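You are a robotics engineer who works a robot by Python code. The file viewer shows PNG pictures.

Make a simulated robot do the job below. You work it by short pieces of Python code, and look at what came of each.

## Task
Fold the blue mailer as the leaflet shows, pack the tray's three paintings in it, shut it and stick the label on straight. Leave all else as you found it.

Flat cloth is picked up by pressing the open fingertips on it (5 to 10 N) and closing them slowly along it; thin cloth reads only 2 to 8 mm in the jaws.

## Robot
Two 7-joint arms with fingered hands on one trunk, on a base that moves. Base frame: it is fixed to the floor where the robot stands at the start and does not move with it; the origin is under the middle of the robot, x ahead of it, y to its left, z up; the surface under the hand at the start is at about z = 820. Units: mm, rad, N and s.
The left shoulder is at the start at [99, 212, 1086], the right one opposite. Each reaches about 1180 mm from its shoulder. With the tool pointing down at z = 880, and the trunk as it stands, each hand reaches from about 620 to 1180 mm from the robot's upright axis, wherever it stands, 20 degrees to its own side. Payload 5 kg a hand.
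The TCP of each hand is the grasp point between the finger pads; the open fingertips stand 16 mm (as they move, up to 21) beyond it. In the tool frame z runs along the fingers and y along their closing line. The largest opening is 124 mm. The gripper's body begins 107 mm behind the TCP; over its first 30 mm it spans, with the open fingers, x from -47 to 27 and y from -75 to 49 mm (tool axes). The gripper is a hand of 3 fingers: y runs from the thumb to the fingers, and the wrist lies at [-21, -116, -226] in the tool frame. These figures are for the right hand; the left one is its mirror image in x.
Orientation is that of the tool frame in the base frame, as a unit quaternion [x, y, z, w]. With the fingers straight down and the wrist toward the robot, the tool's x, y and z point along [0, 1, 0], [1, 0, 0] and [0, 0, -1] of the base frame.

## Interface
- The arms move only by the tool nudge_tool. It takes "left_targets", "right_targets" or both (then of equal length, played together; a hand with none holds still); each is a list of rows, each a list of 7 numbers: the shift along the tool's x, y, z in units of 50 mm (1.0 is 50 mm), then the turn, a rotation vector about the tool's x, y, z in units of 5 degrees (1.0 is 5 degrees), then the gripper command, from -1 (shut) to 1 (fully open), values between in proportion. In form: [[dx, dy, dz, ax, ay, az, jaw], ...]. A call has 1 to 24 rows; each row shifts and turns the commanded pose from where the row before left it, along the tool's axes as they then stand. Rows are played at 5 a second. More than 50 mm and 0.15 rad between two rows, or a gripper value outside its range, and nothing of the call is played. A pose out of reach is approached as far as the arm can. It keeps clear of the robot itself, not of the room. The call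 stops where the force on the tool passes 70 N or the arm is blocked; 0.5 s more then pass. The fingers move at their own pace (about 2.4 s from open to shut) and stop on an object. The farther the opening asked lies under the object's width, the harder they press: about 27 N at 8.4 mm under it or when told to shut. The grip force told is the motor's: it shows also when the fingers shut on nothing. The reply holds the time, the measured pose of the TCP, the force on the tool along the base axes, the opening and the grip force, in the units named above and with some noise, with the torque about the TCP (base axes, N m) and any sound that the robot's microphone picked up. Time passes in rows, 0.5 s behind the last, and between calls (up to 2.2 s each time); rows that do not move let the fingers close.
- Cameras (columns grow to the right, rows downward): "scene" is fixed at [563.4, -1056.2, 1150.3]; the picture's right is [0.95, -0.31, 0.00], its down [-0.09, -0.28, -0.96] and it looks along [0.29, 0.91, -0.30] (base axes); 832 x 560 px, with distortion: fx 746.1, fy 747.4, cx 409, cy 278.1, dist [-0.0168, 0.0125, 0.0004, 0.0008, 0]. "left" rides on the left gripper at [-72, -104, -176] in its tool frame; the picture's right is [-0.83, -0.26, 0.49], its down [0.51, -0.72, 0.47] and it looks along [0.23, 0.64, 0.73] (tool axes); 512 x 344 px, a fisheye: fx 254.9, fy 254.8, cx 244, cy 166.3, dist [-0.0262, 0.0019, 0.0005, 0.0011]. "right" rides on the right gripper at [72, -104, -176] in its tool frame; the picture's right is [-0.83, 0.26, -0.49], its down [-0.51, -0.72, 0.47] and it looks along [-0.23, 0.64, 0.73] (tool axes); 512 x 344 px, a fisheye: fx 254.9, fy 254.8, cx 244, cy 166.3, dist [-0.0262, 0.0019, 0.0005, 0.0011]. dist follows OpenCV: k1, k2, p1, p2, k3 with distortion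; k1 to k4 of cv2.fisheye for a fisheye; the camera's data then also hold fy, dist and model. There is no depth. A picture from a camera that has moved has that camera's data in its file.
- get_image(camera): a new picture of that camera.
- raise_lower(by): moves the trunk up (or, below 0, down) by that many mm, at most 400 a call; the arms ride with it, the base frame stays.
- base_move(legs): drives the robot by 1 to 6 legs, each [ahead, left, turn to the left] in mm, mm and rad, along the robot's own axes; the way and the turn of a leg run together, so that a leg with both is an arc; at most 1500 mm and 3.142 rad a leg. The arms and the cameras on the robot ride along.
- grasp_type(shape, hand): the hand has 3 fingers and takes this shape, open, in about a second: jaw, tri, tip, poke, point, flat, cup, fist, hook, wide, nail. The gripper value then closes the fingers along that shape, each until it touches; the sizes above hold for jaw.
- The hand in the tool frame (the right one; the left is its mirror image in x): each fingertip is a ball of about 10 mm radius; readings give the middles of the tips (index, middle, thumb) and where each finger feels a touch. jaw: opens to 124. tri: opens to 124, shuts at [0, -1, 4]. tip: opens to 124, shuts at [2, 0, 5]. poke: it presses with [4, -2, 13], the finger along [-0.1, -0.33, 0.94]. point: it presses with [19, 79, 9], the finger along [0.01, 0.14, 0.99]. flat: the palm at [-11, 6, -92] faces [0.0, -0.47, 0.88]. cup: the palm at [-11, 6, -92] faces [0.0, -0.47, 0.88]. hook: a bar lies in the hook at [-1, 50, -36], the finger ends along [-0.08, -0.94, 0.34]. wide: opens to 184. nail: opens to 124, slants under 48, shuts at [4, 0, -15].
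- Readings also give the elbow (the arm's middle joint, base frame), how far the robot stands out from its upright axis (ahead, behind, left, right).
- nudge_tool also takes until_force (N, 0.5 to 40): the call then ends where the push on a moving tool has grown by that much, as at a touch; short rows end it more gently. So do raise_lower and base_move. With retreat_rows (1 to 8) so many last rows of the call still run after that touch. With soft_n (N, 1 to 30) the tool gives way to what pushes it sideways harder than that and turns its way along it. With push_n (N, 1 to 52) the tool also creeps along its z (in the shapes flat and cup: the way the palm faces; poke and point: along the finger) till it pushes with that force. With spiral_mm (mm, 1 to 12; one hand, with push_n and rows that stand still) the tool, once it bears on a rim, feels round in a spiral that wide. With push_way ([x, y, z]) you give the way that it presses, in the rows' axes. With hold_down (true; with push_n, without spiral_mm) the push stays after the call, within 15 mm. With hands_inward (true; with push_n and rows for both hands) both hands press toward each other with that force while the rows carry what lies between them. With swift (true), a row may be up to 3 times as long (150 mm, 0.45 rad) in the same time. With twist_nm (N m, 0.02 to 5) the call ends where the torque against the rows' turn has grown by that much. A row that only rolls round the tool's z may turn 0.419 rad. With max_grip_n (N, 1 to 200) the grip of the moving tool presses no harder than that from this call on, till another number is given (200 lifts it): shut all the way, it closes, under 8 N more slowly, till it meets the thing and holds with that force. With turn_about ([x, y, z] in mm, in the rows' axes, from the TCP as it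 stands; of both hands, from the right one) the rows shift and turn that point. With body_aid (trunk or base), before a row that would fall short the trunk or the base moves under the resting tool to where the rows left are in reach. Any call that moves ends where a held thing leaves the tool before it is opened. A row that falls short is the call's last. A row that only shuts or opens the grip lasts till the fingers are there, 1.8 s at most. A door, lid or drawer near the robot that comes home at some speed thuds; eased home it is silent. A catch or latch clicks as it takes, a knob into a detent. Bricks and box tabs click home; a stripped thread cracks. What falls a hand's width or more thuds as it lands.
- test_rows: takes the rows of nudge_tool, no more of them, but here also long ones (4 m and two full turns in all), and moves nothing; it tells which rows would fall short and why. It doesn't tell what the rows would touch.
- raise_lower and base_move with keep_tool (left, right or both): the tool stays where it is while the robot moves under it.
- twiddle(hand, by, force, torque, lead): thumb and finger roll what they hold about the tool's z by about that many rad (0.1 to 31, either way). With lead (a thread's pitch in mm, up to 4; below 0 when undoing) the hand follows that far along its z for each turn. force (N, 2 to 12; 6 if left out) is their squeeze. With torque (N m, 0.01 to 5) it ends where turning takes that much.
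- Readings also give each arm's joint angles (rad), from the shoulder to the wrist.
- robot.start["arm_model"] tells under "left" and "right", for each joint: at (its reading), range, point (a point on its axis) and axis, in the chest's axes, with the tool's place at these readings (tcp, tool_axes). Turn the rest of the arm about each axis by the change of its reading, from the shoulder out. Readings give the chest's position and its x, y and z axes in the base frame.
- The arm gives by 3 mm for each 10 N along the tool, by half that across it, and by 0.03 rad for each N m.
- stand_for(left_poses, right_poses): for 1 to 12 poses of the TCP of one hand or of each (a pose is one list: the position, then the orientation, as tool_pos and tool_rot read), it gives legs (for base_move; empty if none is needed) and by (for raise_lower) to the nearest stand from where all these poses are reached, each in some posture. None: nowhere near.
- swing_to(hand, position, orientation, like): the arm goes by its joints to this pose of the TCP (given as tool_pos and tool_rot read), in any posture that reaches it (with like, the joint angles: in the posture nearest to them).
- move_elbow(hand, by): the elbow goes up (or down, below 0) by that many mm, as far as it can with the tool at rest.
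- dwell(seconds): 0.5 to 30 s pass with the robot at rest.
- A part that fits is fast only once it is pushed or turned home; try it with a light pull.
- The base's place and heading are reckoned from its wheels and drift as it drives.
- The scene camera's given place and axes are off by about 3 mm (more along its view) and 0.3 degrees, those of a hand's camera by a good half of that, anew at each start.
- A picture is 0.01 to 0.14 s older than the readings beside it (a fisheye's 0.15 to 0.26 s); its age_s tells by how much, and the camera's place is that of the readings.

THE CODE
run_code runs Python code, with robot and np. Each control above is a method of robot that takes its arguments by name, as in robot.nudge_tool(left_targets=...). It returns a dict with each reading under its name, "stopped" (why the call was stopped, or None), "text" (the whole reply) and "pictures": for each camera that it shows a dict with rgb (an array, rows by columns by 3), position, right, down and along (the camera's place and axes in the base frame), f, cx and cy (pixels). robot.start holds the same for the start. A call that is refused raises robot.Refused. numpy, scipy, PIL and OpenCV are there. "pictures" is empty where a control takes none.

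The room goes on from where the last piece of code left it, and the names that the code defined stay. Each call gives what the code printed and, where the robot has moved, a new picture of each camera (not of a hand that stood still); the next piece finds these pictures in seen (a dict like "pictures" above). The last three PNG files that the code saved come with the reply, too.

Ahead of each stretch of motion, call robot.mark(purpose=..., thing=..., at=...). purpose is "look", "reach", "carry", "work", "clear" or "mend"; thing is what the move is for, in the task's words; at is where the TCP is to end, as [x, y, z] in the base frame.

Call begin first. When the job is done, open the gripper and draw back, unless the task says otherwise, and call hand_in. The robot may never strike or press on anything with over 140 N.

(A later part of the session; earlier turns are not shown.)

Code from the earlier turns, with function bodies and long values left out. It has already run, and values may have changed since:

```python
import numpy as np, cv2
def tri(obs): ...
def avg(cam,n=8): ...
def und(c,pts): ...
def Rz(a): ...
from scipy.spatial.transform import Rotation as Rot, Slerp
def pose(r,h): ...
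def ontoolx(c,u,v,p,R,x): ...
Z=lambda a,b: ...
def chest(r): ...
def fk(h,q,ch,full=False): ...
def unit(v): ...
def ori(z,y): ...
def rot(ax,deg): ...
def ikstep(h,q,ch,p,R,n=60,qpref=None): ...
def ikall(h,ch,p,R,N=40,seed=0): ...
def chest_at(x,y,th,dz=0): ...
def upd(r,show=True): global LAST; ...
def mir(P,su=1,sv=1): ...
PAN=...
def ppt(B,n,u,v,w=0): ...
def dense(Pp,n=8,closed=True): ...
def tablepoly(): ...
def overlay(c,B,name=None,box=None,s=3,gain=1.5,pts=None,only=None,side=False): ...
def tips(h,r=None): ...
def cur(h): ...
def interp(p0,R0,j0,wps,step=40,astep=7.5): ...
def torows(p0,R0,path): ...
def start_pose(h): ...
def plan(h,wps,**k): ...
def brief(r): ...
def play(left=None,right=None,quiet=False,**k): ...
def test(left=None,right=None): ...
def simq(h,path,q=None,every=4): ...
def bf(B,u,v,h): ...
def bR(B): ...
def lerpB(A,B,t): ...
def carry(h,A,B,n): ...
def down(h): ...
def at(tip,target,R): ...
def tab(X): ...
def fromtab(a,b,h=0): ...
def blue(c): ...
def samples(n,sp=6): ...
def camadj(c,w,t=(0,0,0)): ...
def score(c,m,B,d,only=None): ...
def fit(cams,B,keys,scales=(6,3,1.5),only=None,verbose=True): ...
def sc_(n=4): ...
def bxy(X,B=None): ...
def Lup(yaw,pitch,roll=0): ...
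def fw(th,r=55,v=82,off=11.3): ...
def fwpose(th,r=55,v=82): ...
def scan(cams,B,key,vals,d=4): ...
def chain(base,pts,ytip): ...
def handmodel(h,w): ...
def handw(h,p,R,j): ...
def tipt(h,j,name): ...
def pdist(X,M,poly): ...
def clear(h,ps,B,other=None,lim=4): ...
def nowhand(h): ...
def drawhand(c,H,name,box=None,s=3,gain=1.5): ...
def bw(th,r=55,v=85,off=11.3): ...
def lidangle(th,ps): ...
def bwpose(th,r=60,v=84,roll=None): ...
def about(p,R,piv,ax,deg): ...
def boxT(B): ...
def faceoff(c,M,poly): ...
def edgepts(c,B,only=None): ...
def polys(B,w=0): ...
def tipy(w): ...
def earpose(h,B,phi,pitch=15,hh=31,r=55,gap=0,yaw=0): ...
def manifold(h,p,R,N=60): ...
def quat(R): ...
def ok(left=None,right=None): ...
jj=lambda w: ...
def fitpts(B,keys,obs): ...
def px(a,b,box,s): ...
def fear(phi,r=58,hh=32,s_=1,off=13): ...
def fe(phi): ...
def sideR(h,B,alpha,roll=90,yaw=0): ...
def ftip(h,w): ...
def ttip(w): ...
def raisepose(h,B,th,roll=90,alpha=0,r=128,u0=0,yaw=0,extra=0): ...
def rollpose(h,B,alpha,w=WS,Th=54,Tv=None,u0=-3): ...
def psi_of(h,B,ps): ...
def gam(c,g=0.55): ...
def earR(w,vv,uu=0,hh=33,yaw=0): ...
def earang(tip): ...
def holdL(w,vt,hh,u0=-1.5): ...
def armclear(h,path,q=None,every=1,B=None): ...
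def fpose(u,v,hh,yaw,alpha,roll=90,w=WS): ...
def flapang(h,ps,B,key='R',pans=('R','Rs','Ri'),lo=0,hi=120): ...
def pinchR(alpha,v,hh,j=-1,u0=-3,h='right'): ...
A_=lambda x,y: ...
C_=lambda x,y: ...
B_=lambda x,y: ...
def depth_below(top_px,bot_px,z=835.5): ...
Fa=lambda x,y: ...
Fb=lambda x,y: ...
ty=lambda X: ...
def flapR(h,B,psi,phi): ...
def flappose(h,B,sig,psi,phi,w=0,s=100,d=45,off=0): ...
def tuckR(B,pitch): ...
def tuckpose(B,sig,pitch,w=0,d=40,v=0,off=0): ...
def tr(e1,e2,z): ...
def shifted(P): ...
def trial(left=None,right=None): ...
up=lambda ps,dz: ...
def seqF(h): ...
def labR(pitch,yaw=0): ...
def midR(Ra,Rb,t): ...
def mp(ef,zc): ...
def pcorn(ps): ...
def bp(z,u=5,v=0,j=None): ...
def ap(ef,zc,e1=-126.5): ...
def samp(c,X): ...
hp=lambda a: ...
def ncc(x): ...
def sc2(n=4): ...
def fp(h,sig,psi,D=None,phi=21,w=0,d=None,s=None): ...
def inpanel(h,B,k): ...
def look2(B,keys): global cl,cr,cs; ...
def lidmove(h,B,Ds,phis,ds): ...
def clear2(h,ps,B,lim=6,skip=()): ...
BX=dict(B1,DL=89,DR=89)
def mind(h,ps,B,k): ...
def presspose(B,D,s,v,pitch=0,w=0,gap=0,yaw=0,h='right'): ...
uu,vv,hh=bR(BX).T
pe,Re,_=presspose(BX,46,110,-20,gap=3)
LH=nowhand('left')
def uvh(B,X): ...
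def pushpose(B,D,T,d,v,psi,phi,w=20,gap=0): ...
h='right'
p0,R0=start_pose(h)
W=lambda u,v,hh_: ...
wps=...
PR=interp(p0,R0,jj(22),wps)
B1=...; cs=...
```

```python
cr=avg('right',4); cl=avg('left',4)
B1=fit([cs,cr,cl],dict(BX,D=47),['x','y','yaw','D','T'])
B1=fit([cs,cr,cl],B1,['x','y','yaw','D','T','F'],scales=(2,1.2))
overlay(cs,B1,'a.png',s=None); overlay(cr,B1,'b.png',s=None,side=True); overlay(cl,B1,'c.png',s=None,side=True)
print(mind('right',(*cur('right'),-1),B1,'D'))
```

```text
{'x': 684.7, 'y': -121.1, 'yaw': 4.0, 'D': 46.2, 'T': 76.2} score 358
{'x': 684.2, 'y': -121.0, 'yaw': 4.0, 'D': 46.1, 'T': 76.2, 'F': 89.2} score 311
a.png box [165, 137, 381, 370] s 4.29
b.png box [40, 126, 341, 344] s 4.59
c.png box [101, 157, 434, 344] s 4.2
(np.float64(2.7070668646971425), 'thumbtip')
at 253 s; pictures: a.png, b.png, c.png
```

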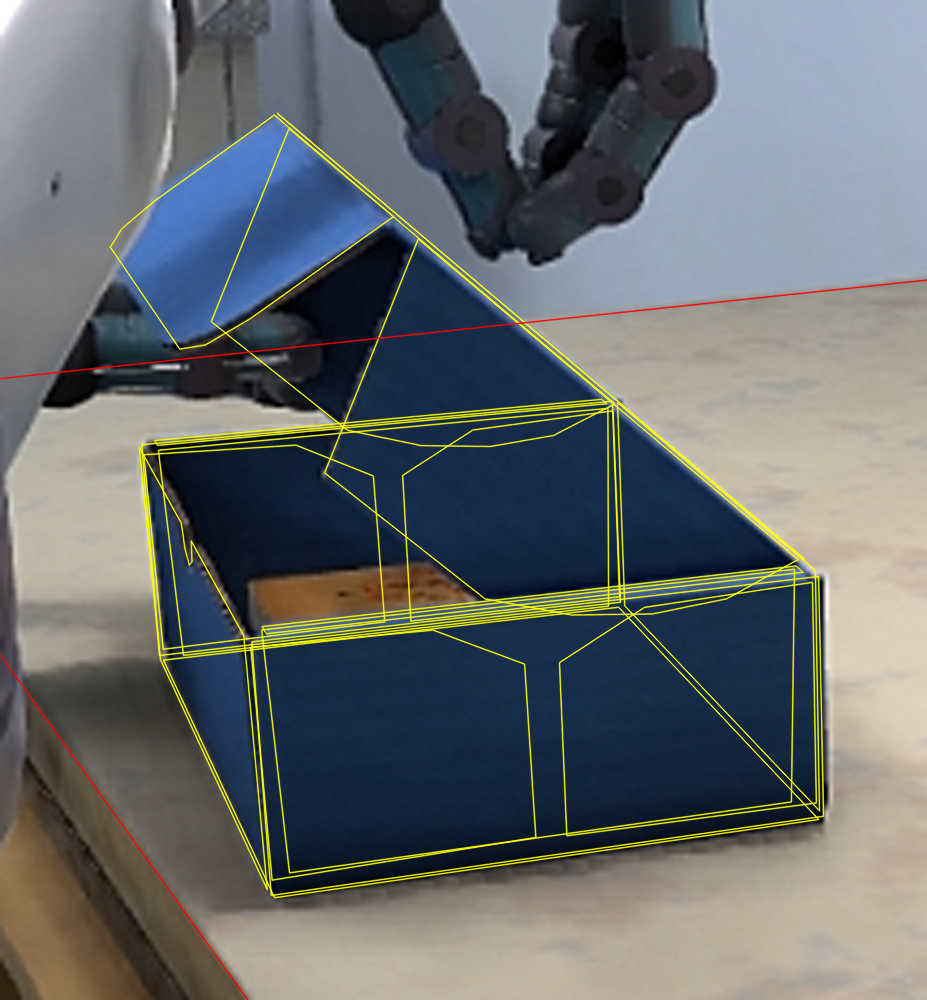

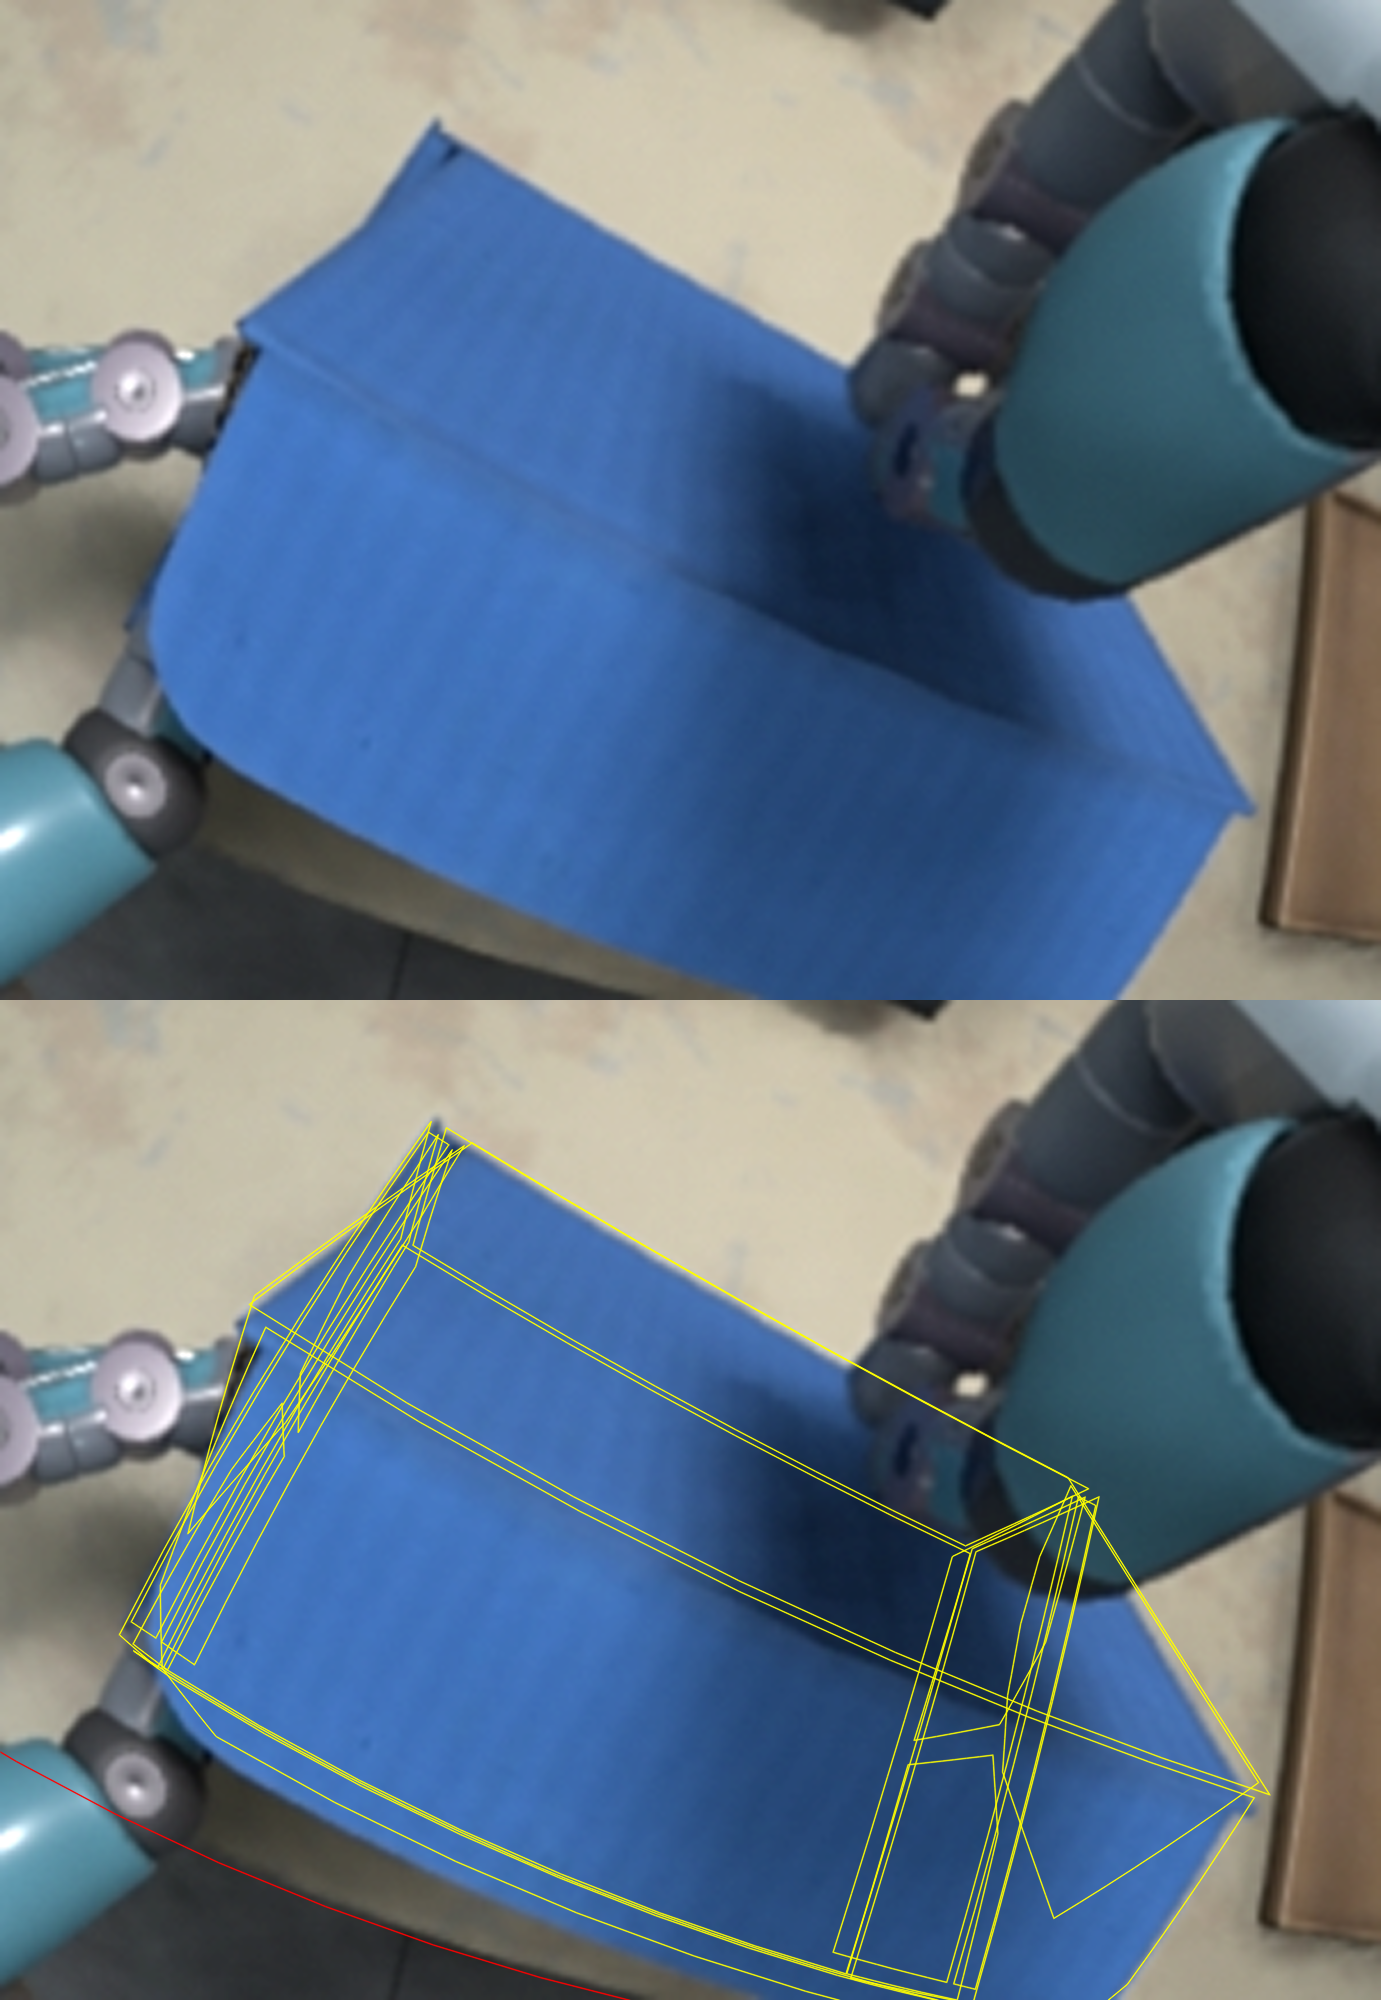

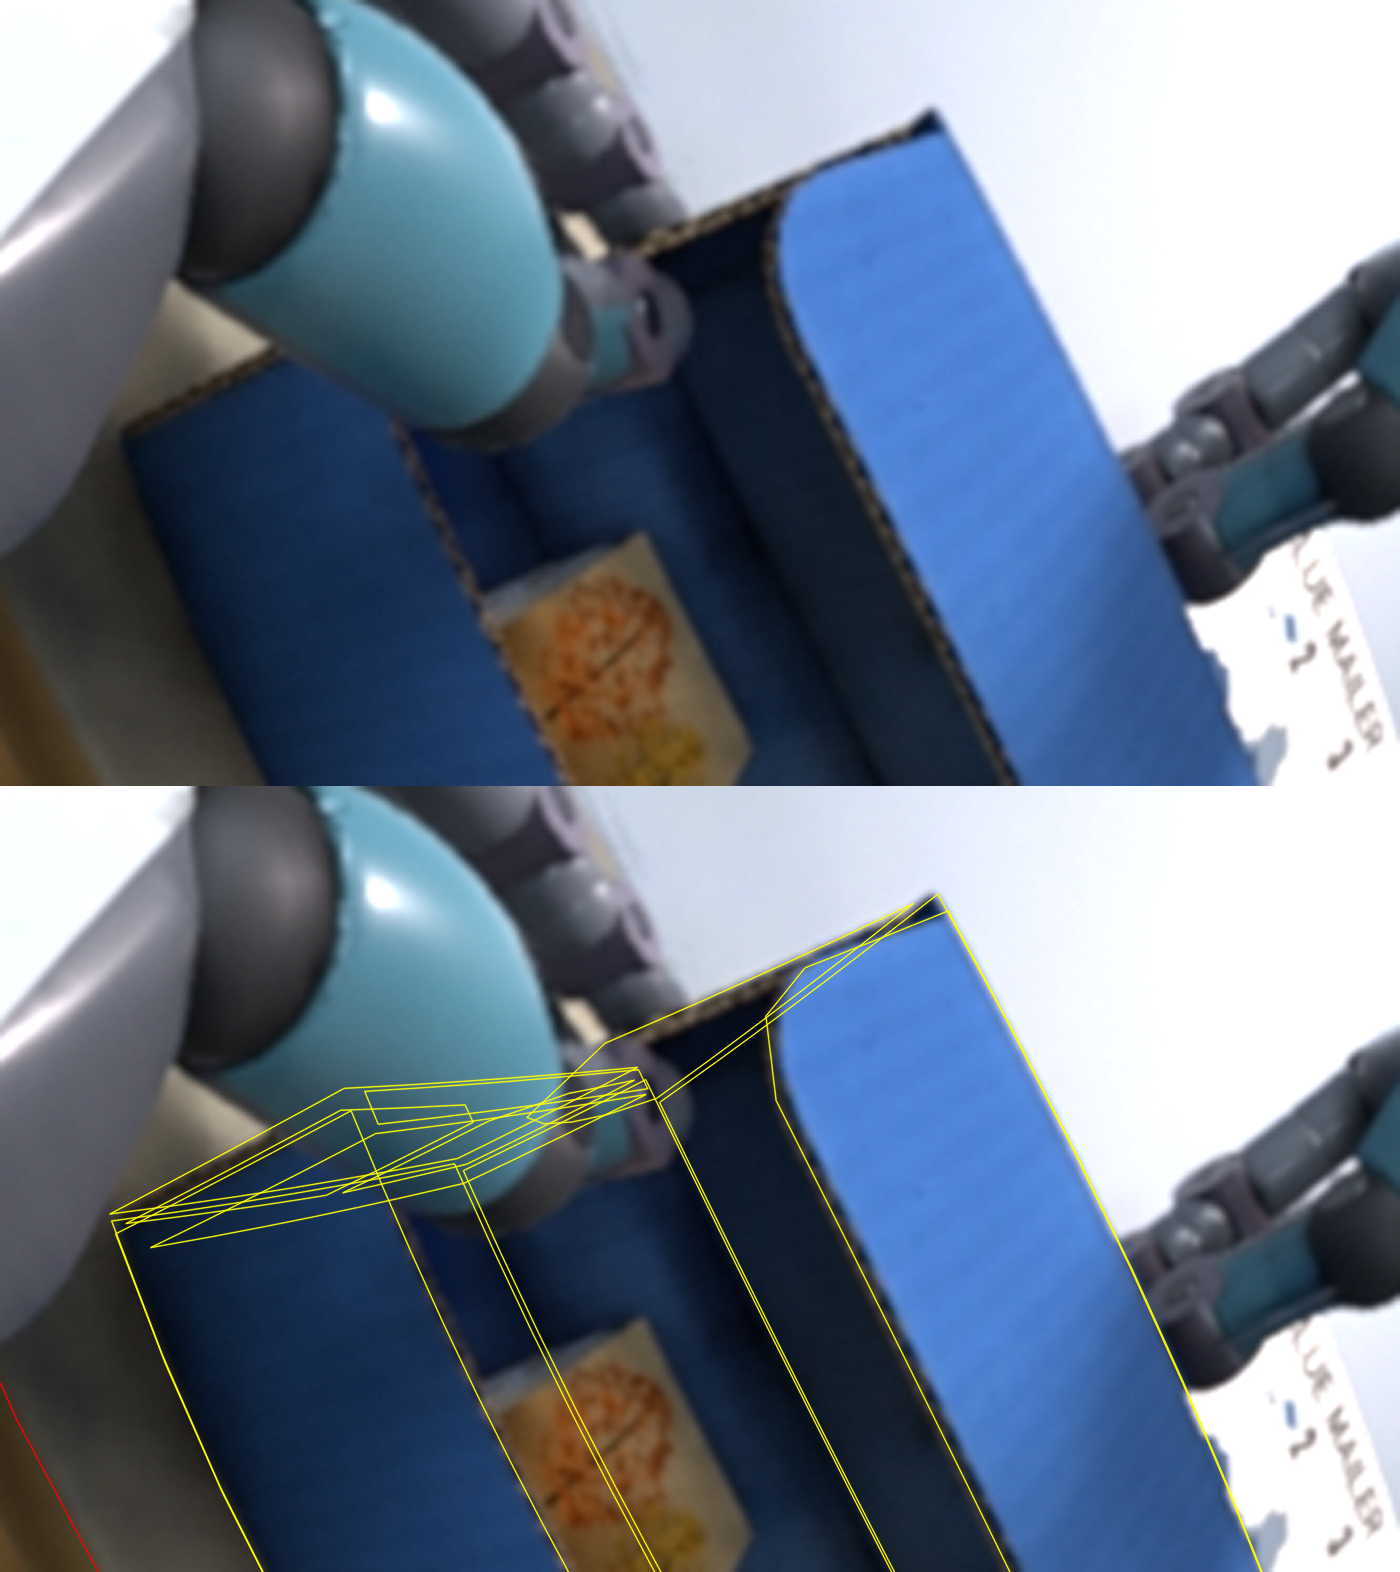

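```python
BX=dict(B1,D=47.2,T=74.5,y=-122.3,F=89)
uu,vv,hh=bR(BX).T; W=lambda u,v,hh_:bf(BX,u,v,hh_)
pl,Rl=start_pose('left'); print(uvh(BX,pl))
RT_=flapR('left',BX,72,0); VP=22
pp=lambda D,T,d,gap=0:pushpose(BX,D,T,d,VP,72,0,w=20,gap=gap)
pr_=lambda D,gap=0:presspose(BX,D,110,-17,gap=gap)
# synchronous rows: (left pose, right pose, D, T)
rows=[((W(-55,97,108),Rl,jj(22)),pr_(47.2,2),47.2,74.5),
((W(-85,92,110),Rl,jj(20)),pr_(47.2,0.5),47.2,74.5),
((W(-112,70,114),midR(Rl,RT_,.5),jj(20)),pr_(48.5),48.5,74.5),
((W(-123,42,134),RT_,jj(20)),pr_(50.5),50.5,74.5),
((W(-121,18,160),RT_,jj(20)),pr_(52.5),52.5,74.5),
(pp(54,74.5,43,gap=9),pr_(54),54,74.5),
(pp(55,76,43),pr_(55),55,76),
(pp(56,84,43),pr_(56),56,84),
(pp(57,92,43),pr_(57),57,92),
(pp(58,100,43),pr_(58),58,100),
(pp(59.5,107,43),pr_(59.5),59.5,107),
(pp(61,111,43),pr_(61),61,111),
(pp(62,112,43),pr_(62),62,112)]
for a,b,D,T in rows:
    print(uvh(BX,a[0]).round(0),uvh(BX,b[0]).round(0),D,T,clear('left',a,dict(BX,D=D,T=T),other=handw('right',*b),lim=6))
PL=[x[0] for x in rows]; PR=[x[1] for x in rows]
print(ok(left=PL,right=PR)); simq('left',PL,every=1)
```

```text
[-32.11 102.61 101.69]
[-55.  97. 108.] [ 17. -17. 163.] 47.2 74.5 ['indextip-DL 5', 'middletip-DL 5']
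[-85.  92. 110.] [ 16. -17. 162.] 47.2 74.5 []
[-112.   70.  114.] [ 13. -17. 160.] 48.5 74.5 []
[-123.   42.  134.] [ 11. -17. 157.] 50.5 74.5 []
[-121.   18.  160.] [  8. -17. 155.] 52.5 74.5 []
[-102.    5.  167.] [  6. -17. 153.] 54 74.5 []
[-98.   5. 156.] [  5. -17. 152.] 55 76 ['middle-T 3', 'middletip-T 0']
[-97.   5. 148.] [  4. -17. 150.] 56 84 ['middle-T 4', 'middletip-T -0']
[-94.   5. 141.] [  2. -17. 149.] 57 92 ['middle-T 5', 'middletip-T -0']
[-91.   5. 133.] [  1. -17. 147.] 58 100 ['middle-T 5', 'middletip-T 0']
[-87.   5. 126.] [ -1. -17. 145.] 59.5 107 ['indextip-T 5', 'middle-T 5', 'middletip-T -0']
[-85.   5. 120.] [ -2. -17. 143.] 61 111 ['indextip-T 3', 'middle-T 4', 'middletip-T -0']
[-85.   5. 117.] [ -3. -17. 142.] 62 112 ['indextip-T 2', 'middle-T 4', 'middletip-T -0']
True
0 [ 1.1   0.58 -0.83  2.3  -0.63 -1.38  2.66] elbow(table) [-362.  -81.  -93.] err 0.000
1 [ 1.07  0.59 -0.85  2.37 -0.66 -1.43  2.64] elbow(table) [-374.  -79.  -98.] err 0.000
2 [ 1.06  0.53 -0.9   2.41 -0.74 -1.52  2.6 ] elbow(table) [-373. -105. -114.] err 0.000
3 [ 1.1   0.43 -0.94  2.42 -0.8  -1.61  2.52] elbow(table) [-353. -148. -124.] err 0.000
4 [ 1.15  0.35 -0.95  2.41 -0.8  -1.66  2.45] elbow(table) [-327. -184. -123.] err 0.000
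5 [ 1.18  0.31 -0.95  2.36 -0.79 -1.66  2.44] elbow(table) [-311. -201. -118.] err 0.000
6 [ 1.17  0.32 -0.95  2.35 -0.8  -1.64  2.47] elbow(table) [-316. -197. -121.] err 0.001
7 [ 1.16  0.33 -0.96  2.34 -0.8  -1.63  2.48] elbow(table) [-321. -194. -122.] err 0.000
8 [ 1.15  0.33 -0.96  2.33 -0.81 -1.62  2.5 ] elbow(table) [-325. -192. -124.] err 0.000
9 [ 1.15  0.34 -0.96  2.31 -0.81 -1.6   2.51] elbow(table) [-327. -189. -125.] err 0.000
10 [ 1.14  0.34 -0.97  2.3  -0.82 -1.59  2.53] elbow(table) [-330. -187. -126.] err 0.000
11 [ 1.14  0.35 -0.97  2.29 -0.82 -1.58  2.54] elbow(table) [-332. -186. -127.] err 0.000
12 [ 1.13  0.35 -0.97  2.29 -0.82 -1.58  2.55] elbow(table) [-334. -185. -128.] err 0.000
at 253 s; pictures: scene
```

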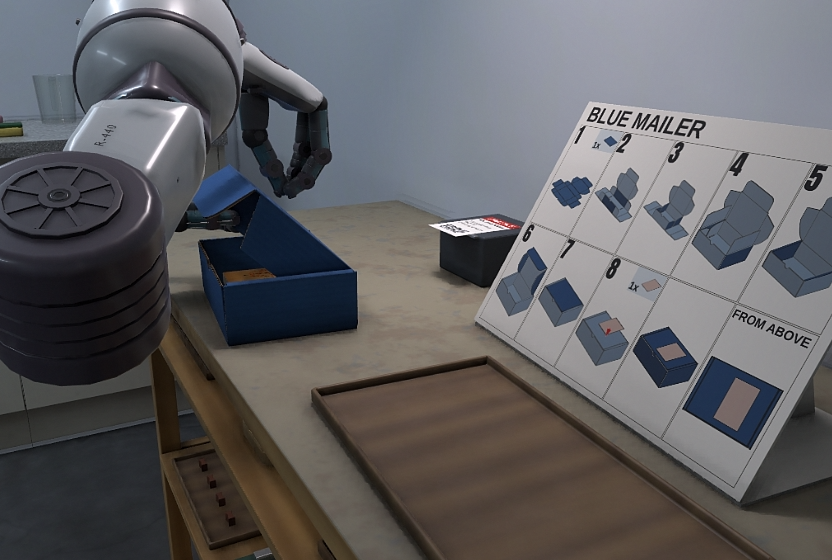

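```python
BX=dict(BX,y=-121.3); uu,vv,hh=bR(BX).T
PL[0]=(pl-uu*22+hh*5-vv*1,Rl,jj(22)); PL[1]=(pl-uu*52+hh*8-vv*6,Rl,jj(20))
robot.mark(purpose='clear',thing='left dust flap',at=list(map(float,PL[1][0])))
r=play(left=[(pl,Rl,jj(22))])
if not r['stopped']:
    robot.mark(purpose='reach',thing='tuck flap of the blue mailer',at=list(map(float,PL[6][0])))
    r=play(left=PL[:7],right=PR[:7])
def look3(B,keys,sc=(3,1.5)):
    global cs,cl,cr
    cs=sc2(4); cl=avg('left',4); cr=avg('right',4)
    B1=fit([cs,cl,cr],B,keys,scales=sc)
    overlay(cs,B1,'a.png',s=None,side=True); overlay(cr,B1,'b.png',s=2.6,side=True); overlay(cl,B1,'c.png',s=2.6,side=True)
    return B1
B1=look3(dict(BX,D=55,T=76),['x','y','yaw','D','T'])
```

```text
t=254.2 stopped=None
 left pos [644.8, -23.4, 924.5] F [-0.8, -0.7, 0.0] w 22.2 g 0.2 elbow [144.9, 258.5, 729.7] q [ 1.12  0.57 -0.83  2.25 -0.61 -1.35  2.67]
 right pos [704.7, -136.6, 985.1] F [0.4, -0.1, 0.7] w 0.0 g 19.7 elbow [503.1, -553.9, 1015.1] q [ 2.    0.5  -1.04  1.83  0.84 -1.83  1.14]
  | left_mean force: [-0.18, 0.52, 1.06]
  | right_mean force: [0.34, -0.13, -0.12]
  | left joints allow a turn about the tool's z of: [5.76, -2.094]
t=256.1 stopped=None
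 left pos [585.8, -125.2, 978.3] F [-0.5, -0.2, 0.1] w 21.6 g 0.2 elbow [202.0, 151.5, 699.4] q [ 1.18  0.32 -0.95  2.35 -0.8  -1.65  2.46]
 right pos [688.7, -138.3, 971.5] F [-0.1, 0.1, 1.0] w 0.0 g 20.2 elbow [500.4, -561.0, 1005.2] q [ 1.98  0.51 -1.04  1.88  0.83 -1.84  1.17]
  | left_touch: [-, [21.1, 18.7, 13.6], -]
  | left joints allow a turn about the tool's z of: [3.84, -1.745]
  | right joints allow a turn about the tool's z of: [2.269, -3.84]
{'x': 681.6, 'y': -124.0, 'yaw': 3.2, 'D': 51.5, 'T': 79.6} score 356
a.png box [162, 146, 378, 371] s 4.44
b.png box [44, 115, 342, 344] s 2.6
c.png box [94, 122, 336, 344] s 2.6
at 256 s; pictures: scene, right, left, a.png, b.png, c.png
```

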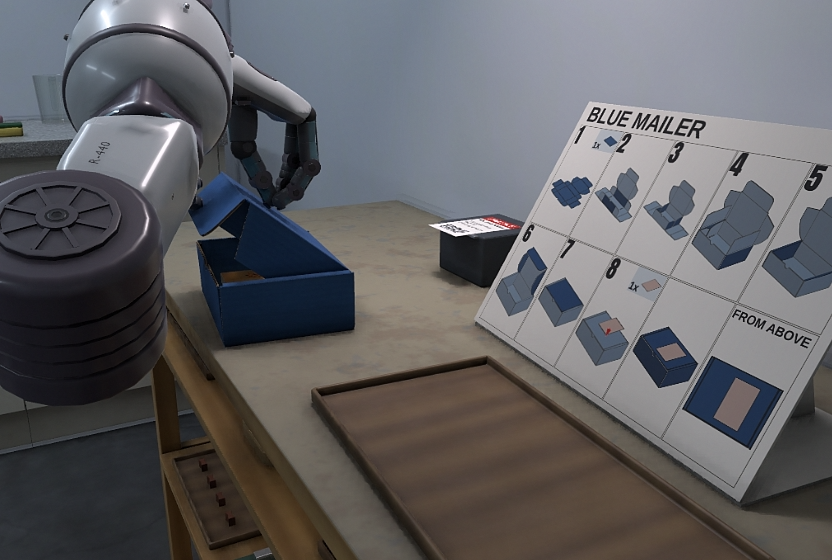

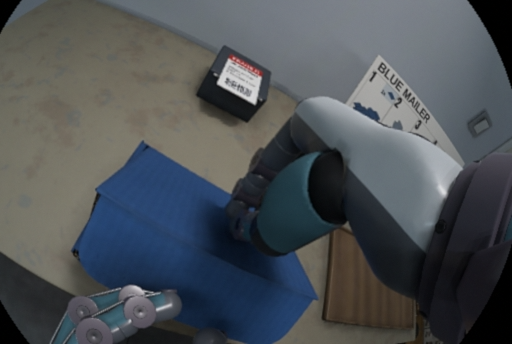

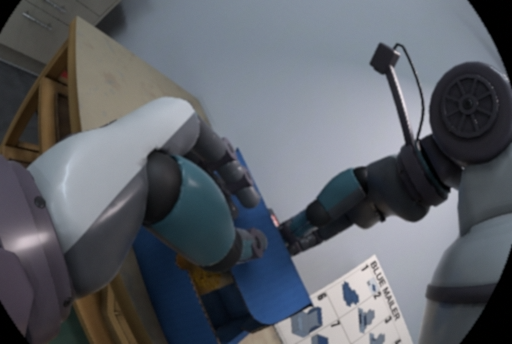

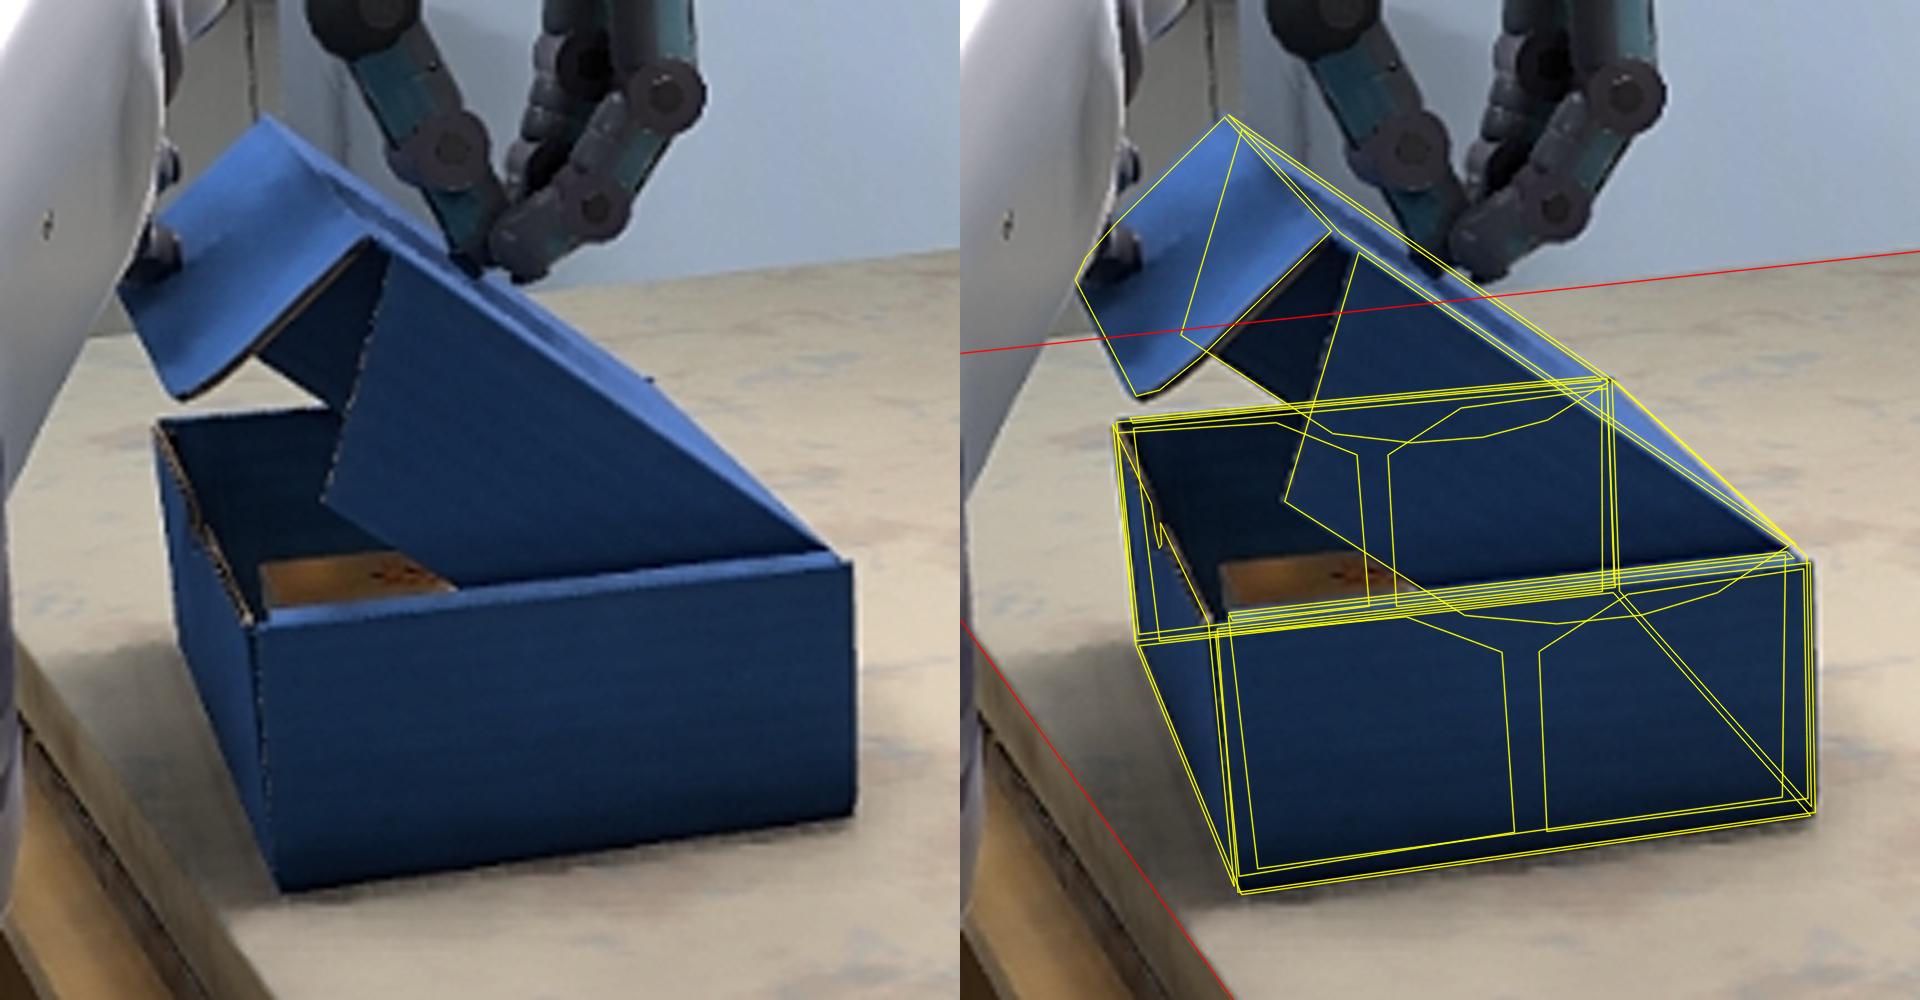

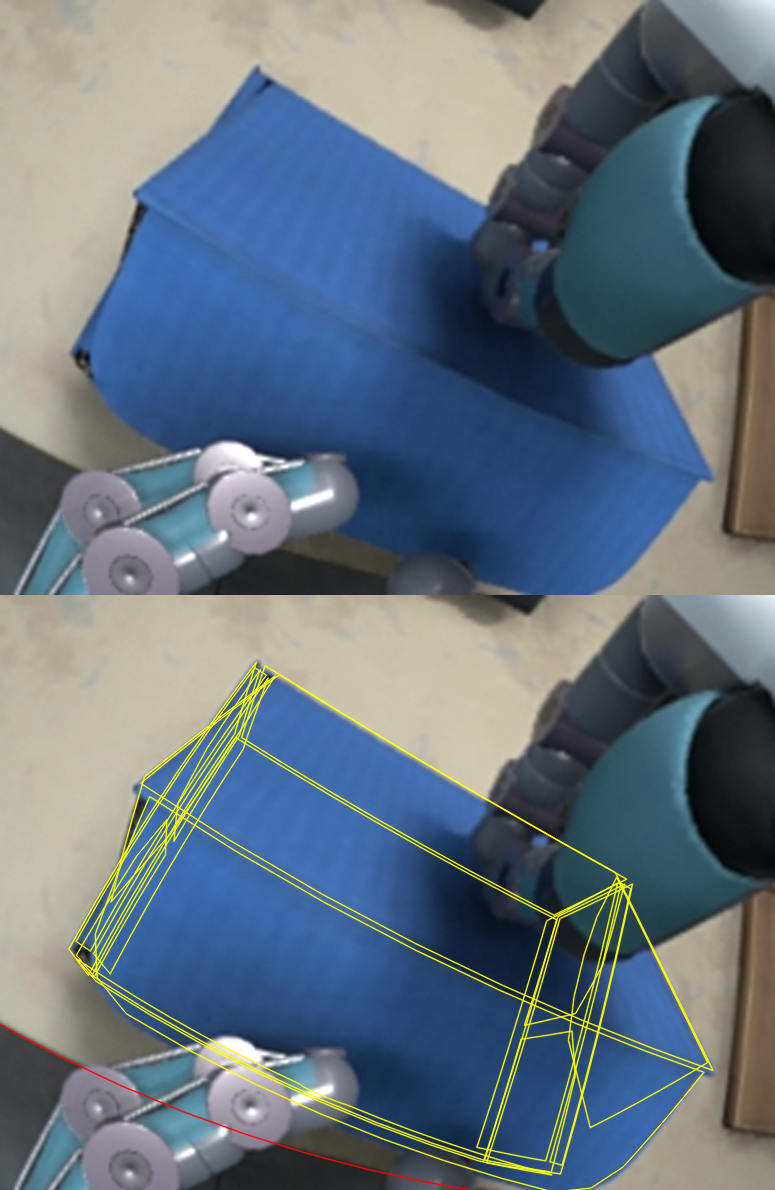

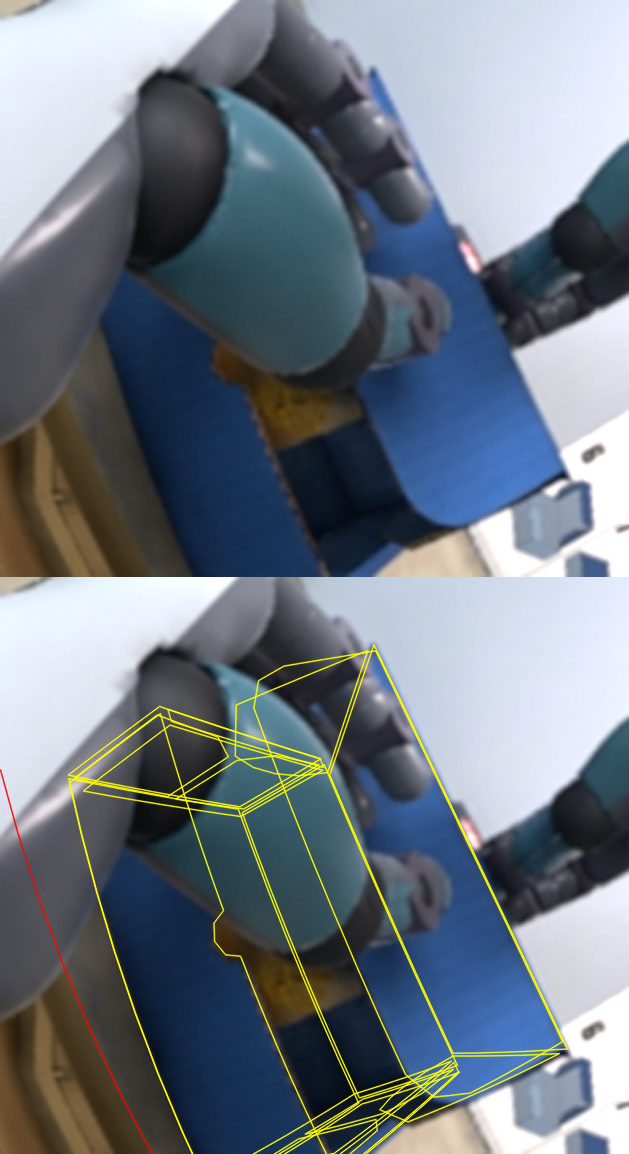

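```python
BX=dict(B1,D=52.5,T=78,x=682)
print(mind('right',(*cur('right'),-1),BX,'D'),mind('left',(*cur('left'),jj(20)),BX,'T'),inpanel('left',BX,'T'),inpanel('right',BX,'D'))
vL=inpanel('left',BX,'T')[1,1]; sR,vR=inpanel('right',BX,'D')[2,:2]; sR-=147
B_o=dict(BX,yaw=4.0)
def pp(D,T,d,gap=0):
    p,R,j=pushpose(BX,D,T,d,vL,72,0,w=20,gap=gap); return (p,R,j)
pr_=lambda D,gap=0:presspose(BX,D,sR,vR,gap=gap)
seq=[(53.7,84,43),(55,92,43),(56.5,100,43),(58,106,43),(60,111,43),(61.5,113,43),(62,113,43)]
PL=[pp(*s) for s in seq]; PR=[pr_(s[0]) for s in seq]
print([uvh(BX,x[0]).round(0) for x in PL],uvh(BX,cur('left')[0]).round(0))
if ok(left=PL,right=PR):
    robot.mark(purpose='work',thing='tuck flap of the blue mailer',at=list(map(float,PL[-1][0])))
    r=play(left=PL,right=PR)
    B1=look3(dict(BX,D=62,T=110),['x','y','yaw','D','T'])
```

```text
(np.float64(-2.509494117701709), 'thumbtip') (np.float64(-0.5966525773929714), 'middletip') [[326.4  22.2 -30. ]
 [342.6  20.9 -12.4]
 [343.6 -16.6 -32.8]] [[242.9  -5.1 -17.7]
 [246.2 -29.3 -17.2]
 [254.1 -15.6 -13. ]]
[array([-94.,   3., 155.]), array([-92.,   3., 146.]), array([-90.,   3., 137.]), array([-87.,   3., 130.]), array([-85.,   3., 123.]), array([-84.,   3., 118.]), array([-84.,   3., 117.])] [-96.   4. 158.]
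t=258.1 stopped=None
 left pos [596.4, -126.3, 939.4] F [-1.1, -1.0, 0.2] w 21.1 g 0.0 elbow [183.6, 163.7, 692.0] q [ 1.13  0.35 -0.97  2.3  -0.82 -1.58  2.55]
 right pos [681.5, -138.3, 960.8] F [2.0, 0.2, 2.4] w 0.0 g 19.5 elbow [499.3, -561.5, 996.8] q [ 1.96  0.51 -1.04  1.9   0.82 -1.84  1.19]
  | left_touch: [-, [22.3, 14.9, 14.7], -]
  | left joints allow a turn about the tool's z of: [4.189, -1.745]
  | right joints allow a turn about the tool's z of: [2.269, -4.014]
{'x': 684.5, 'y': -122.7, 'yaw': 2.5, 'D': 59.5, 'T': 99.3} score 342
a.png box [173, 159, 380, 370] s 4.74
b.png box [49, 104, 337, 344] s 2.6
c.png box [108, 105, 353, 344] s 2.6
at 258 s; pictures: scene, right, left, a.png, b.png, c.png
```

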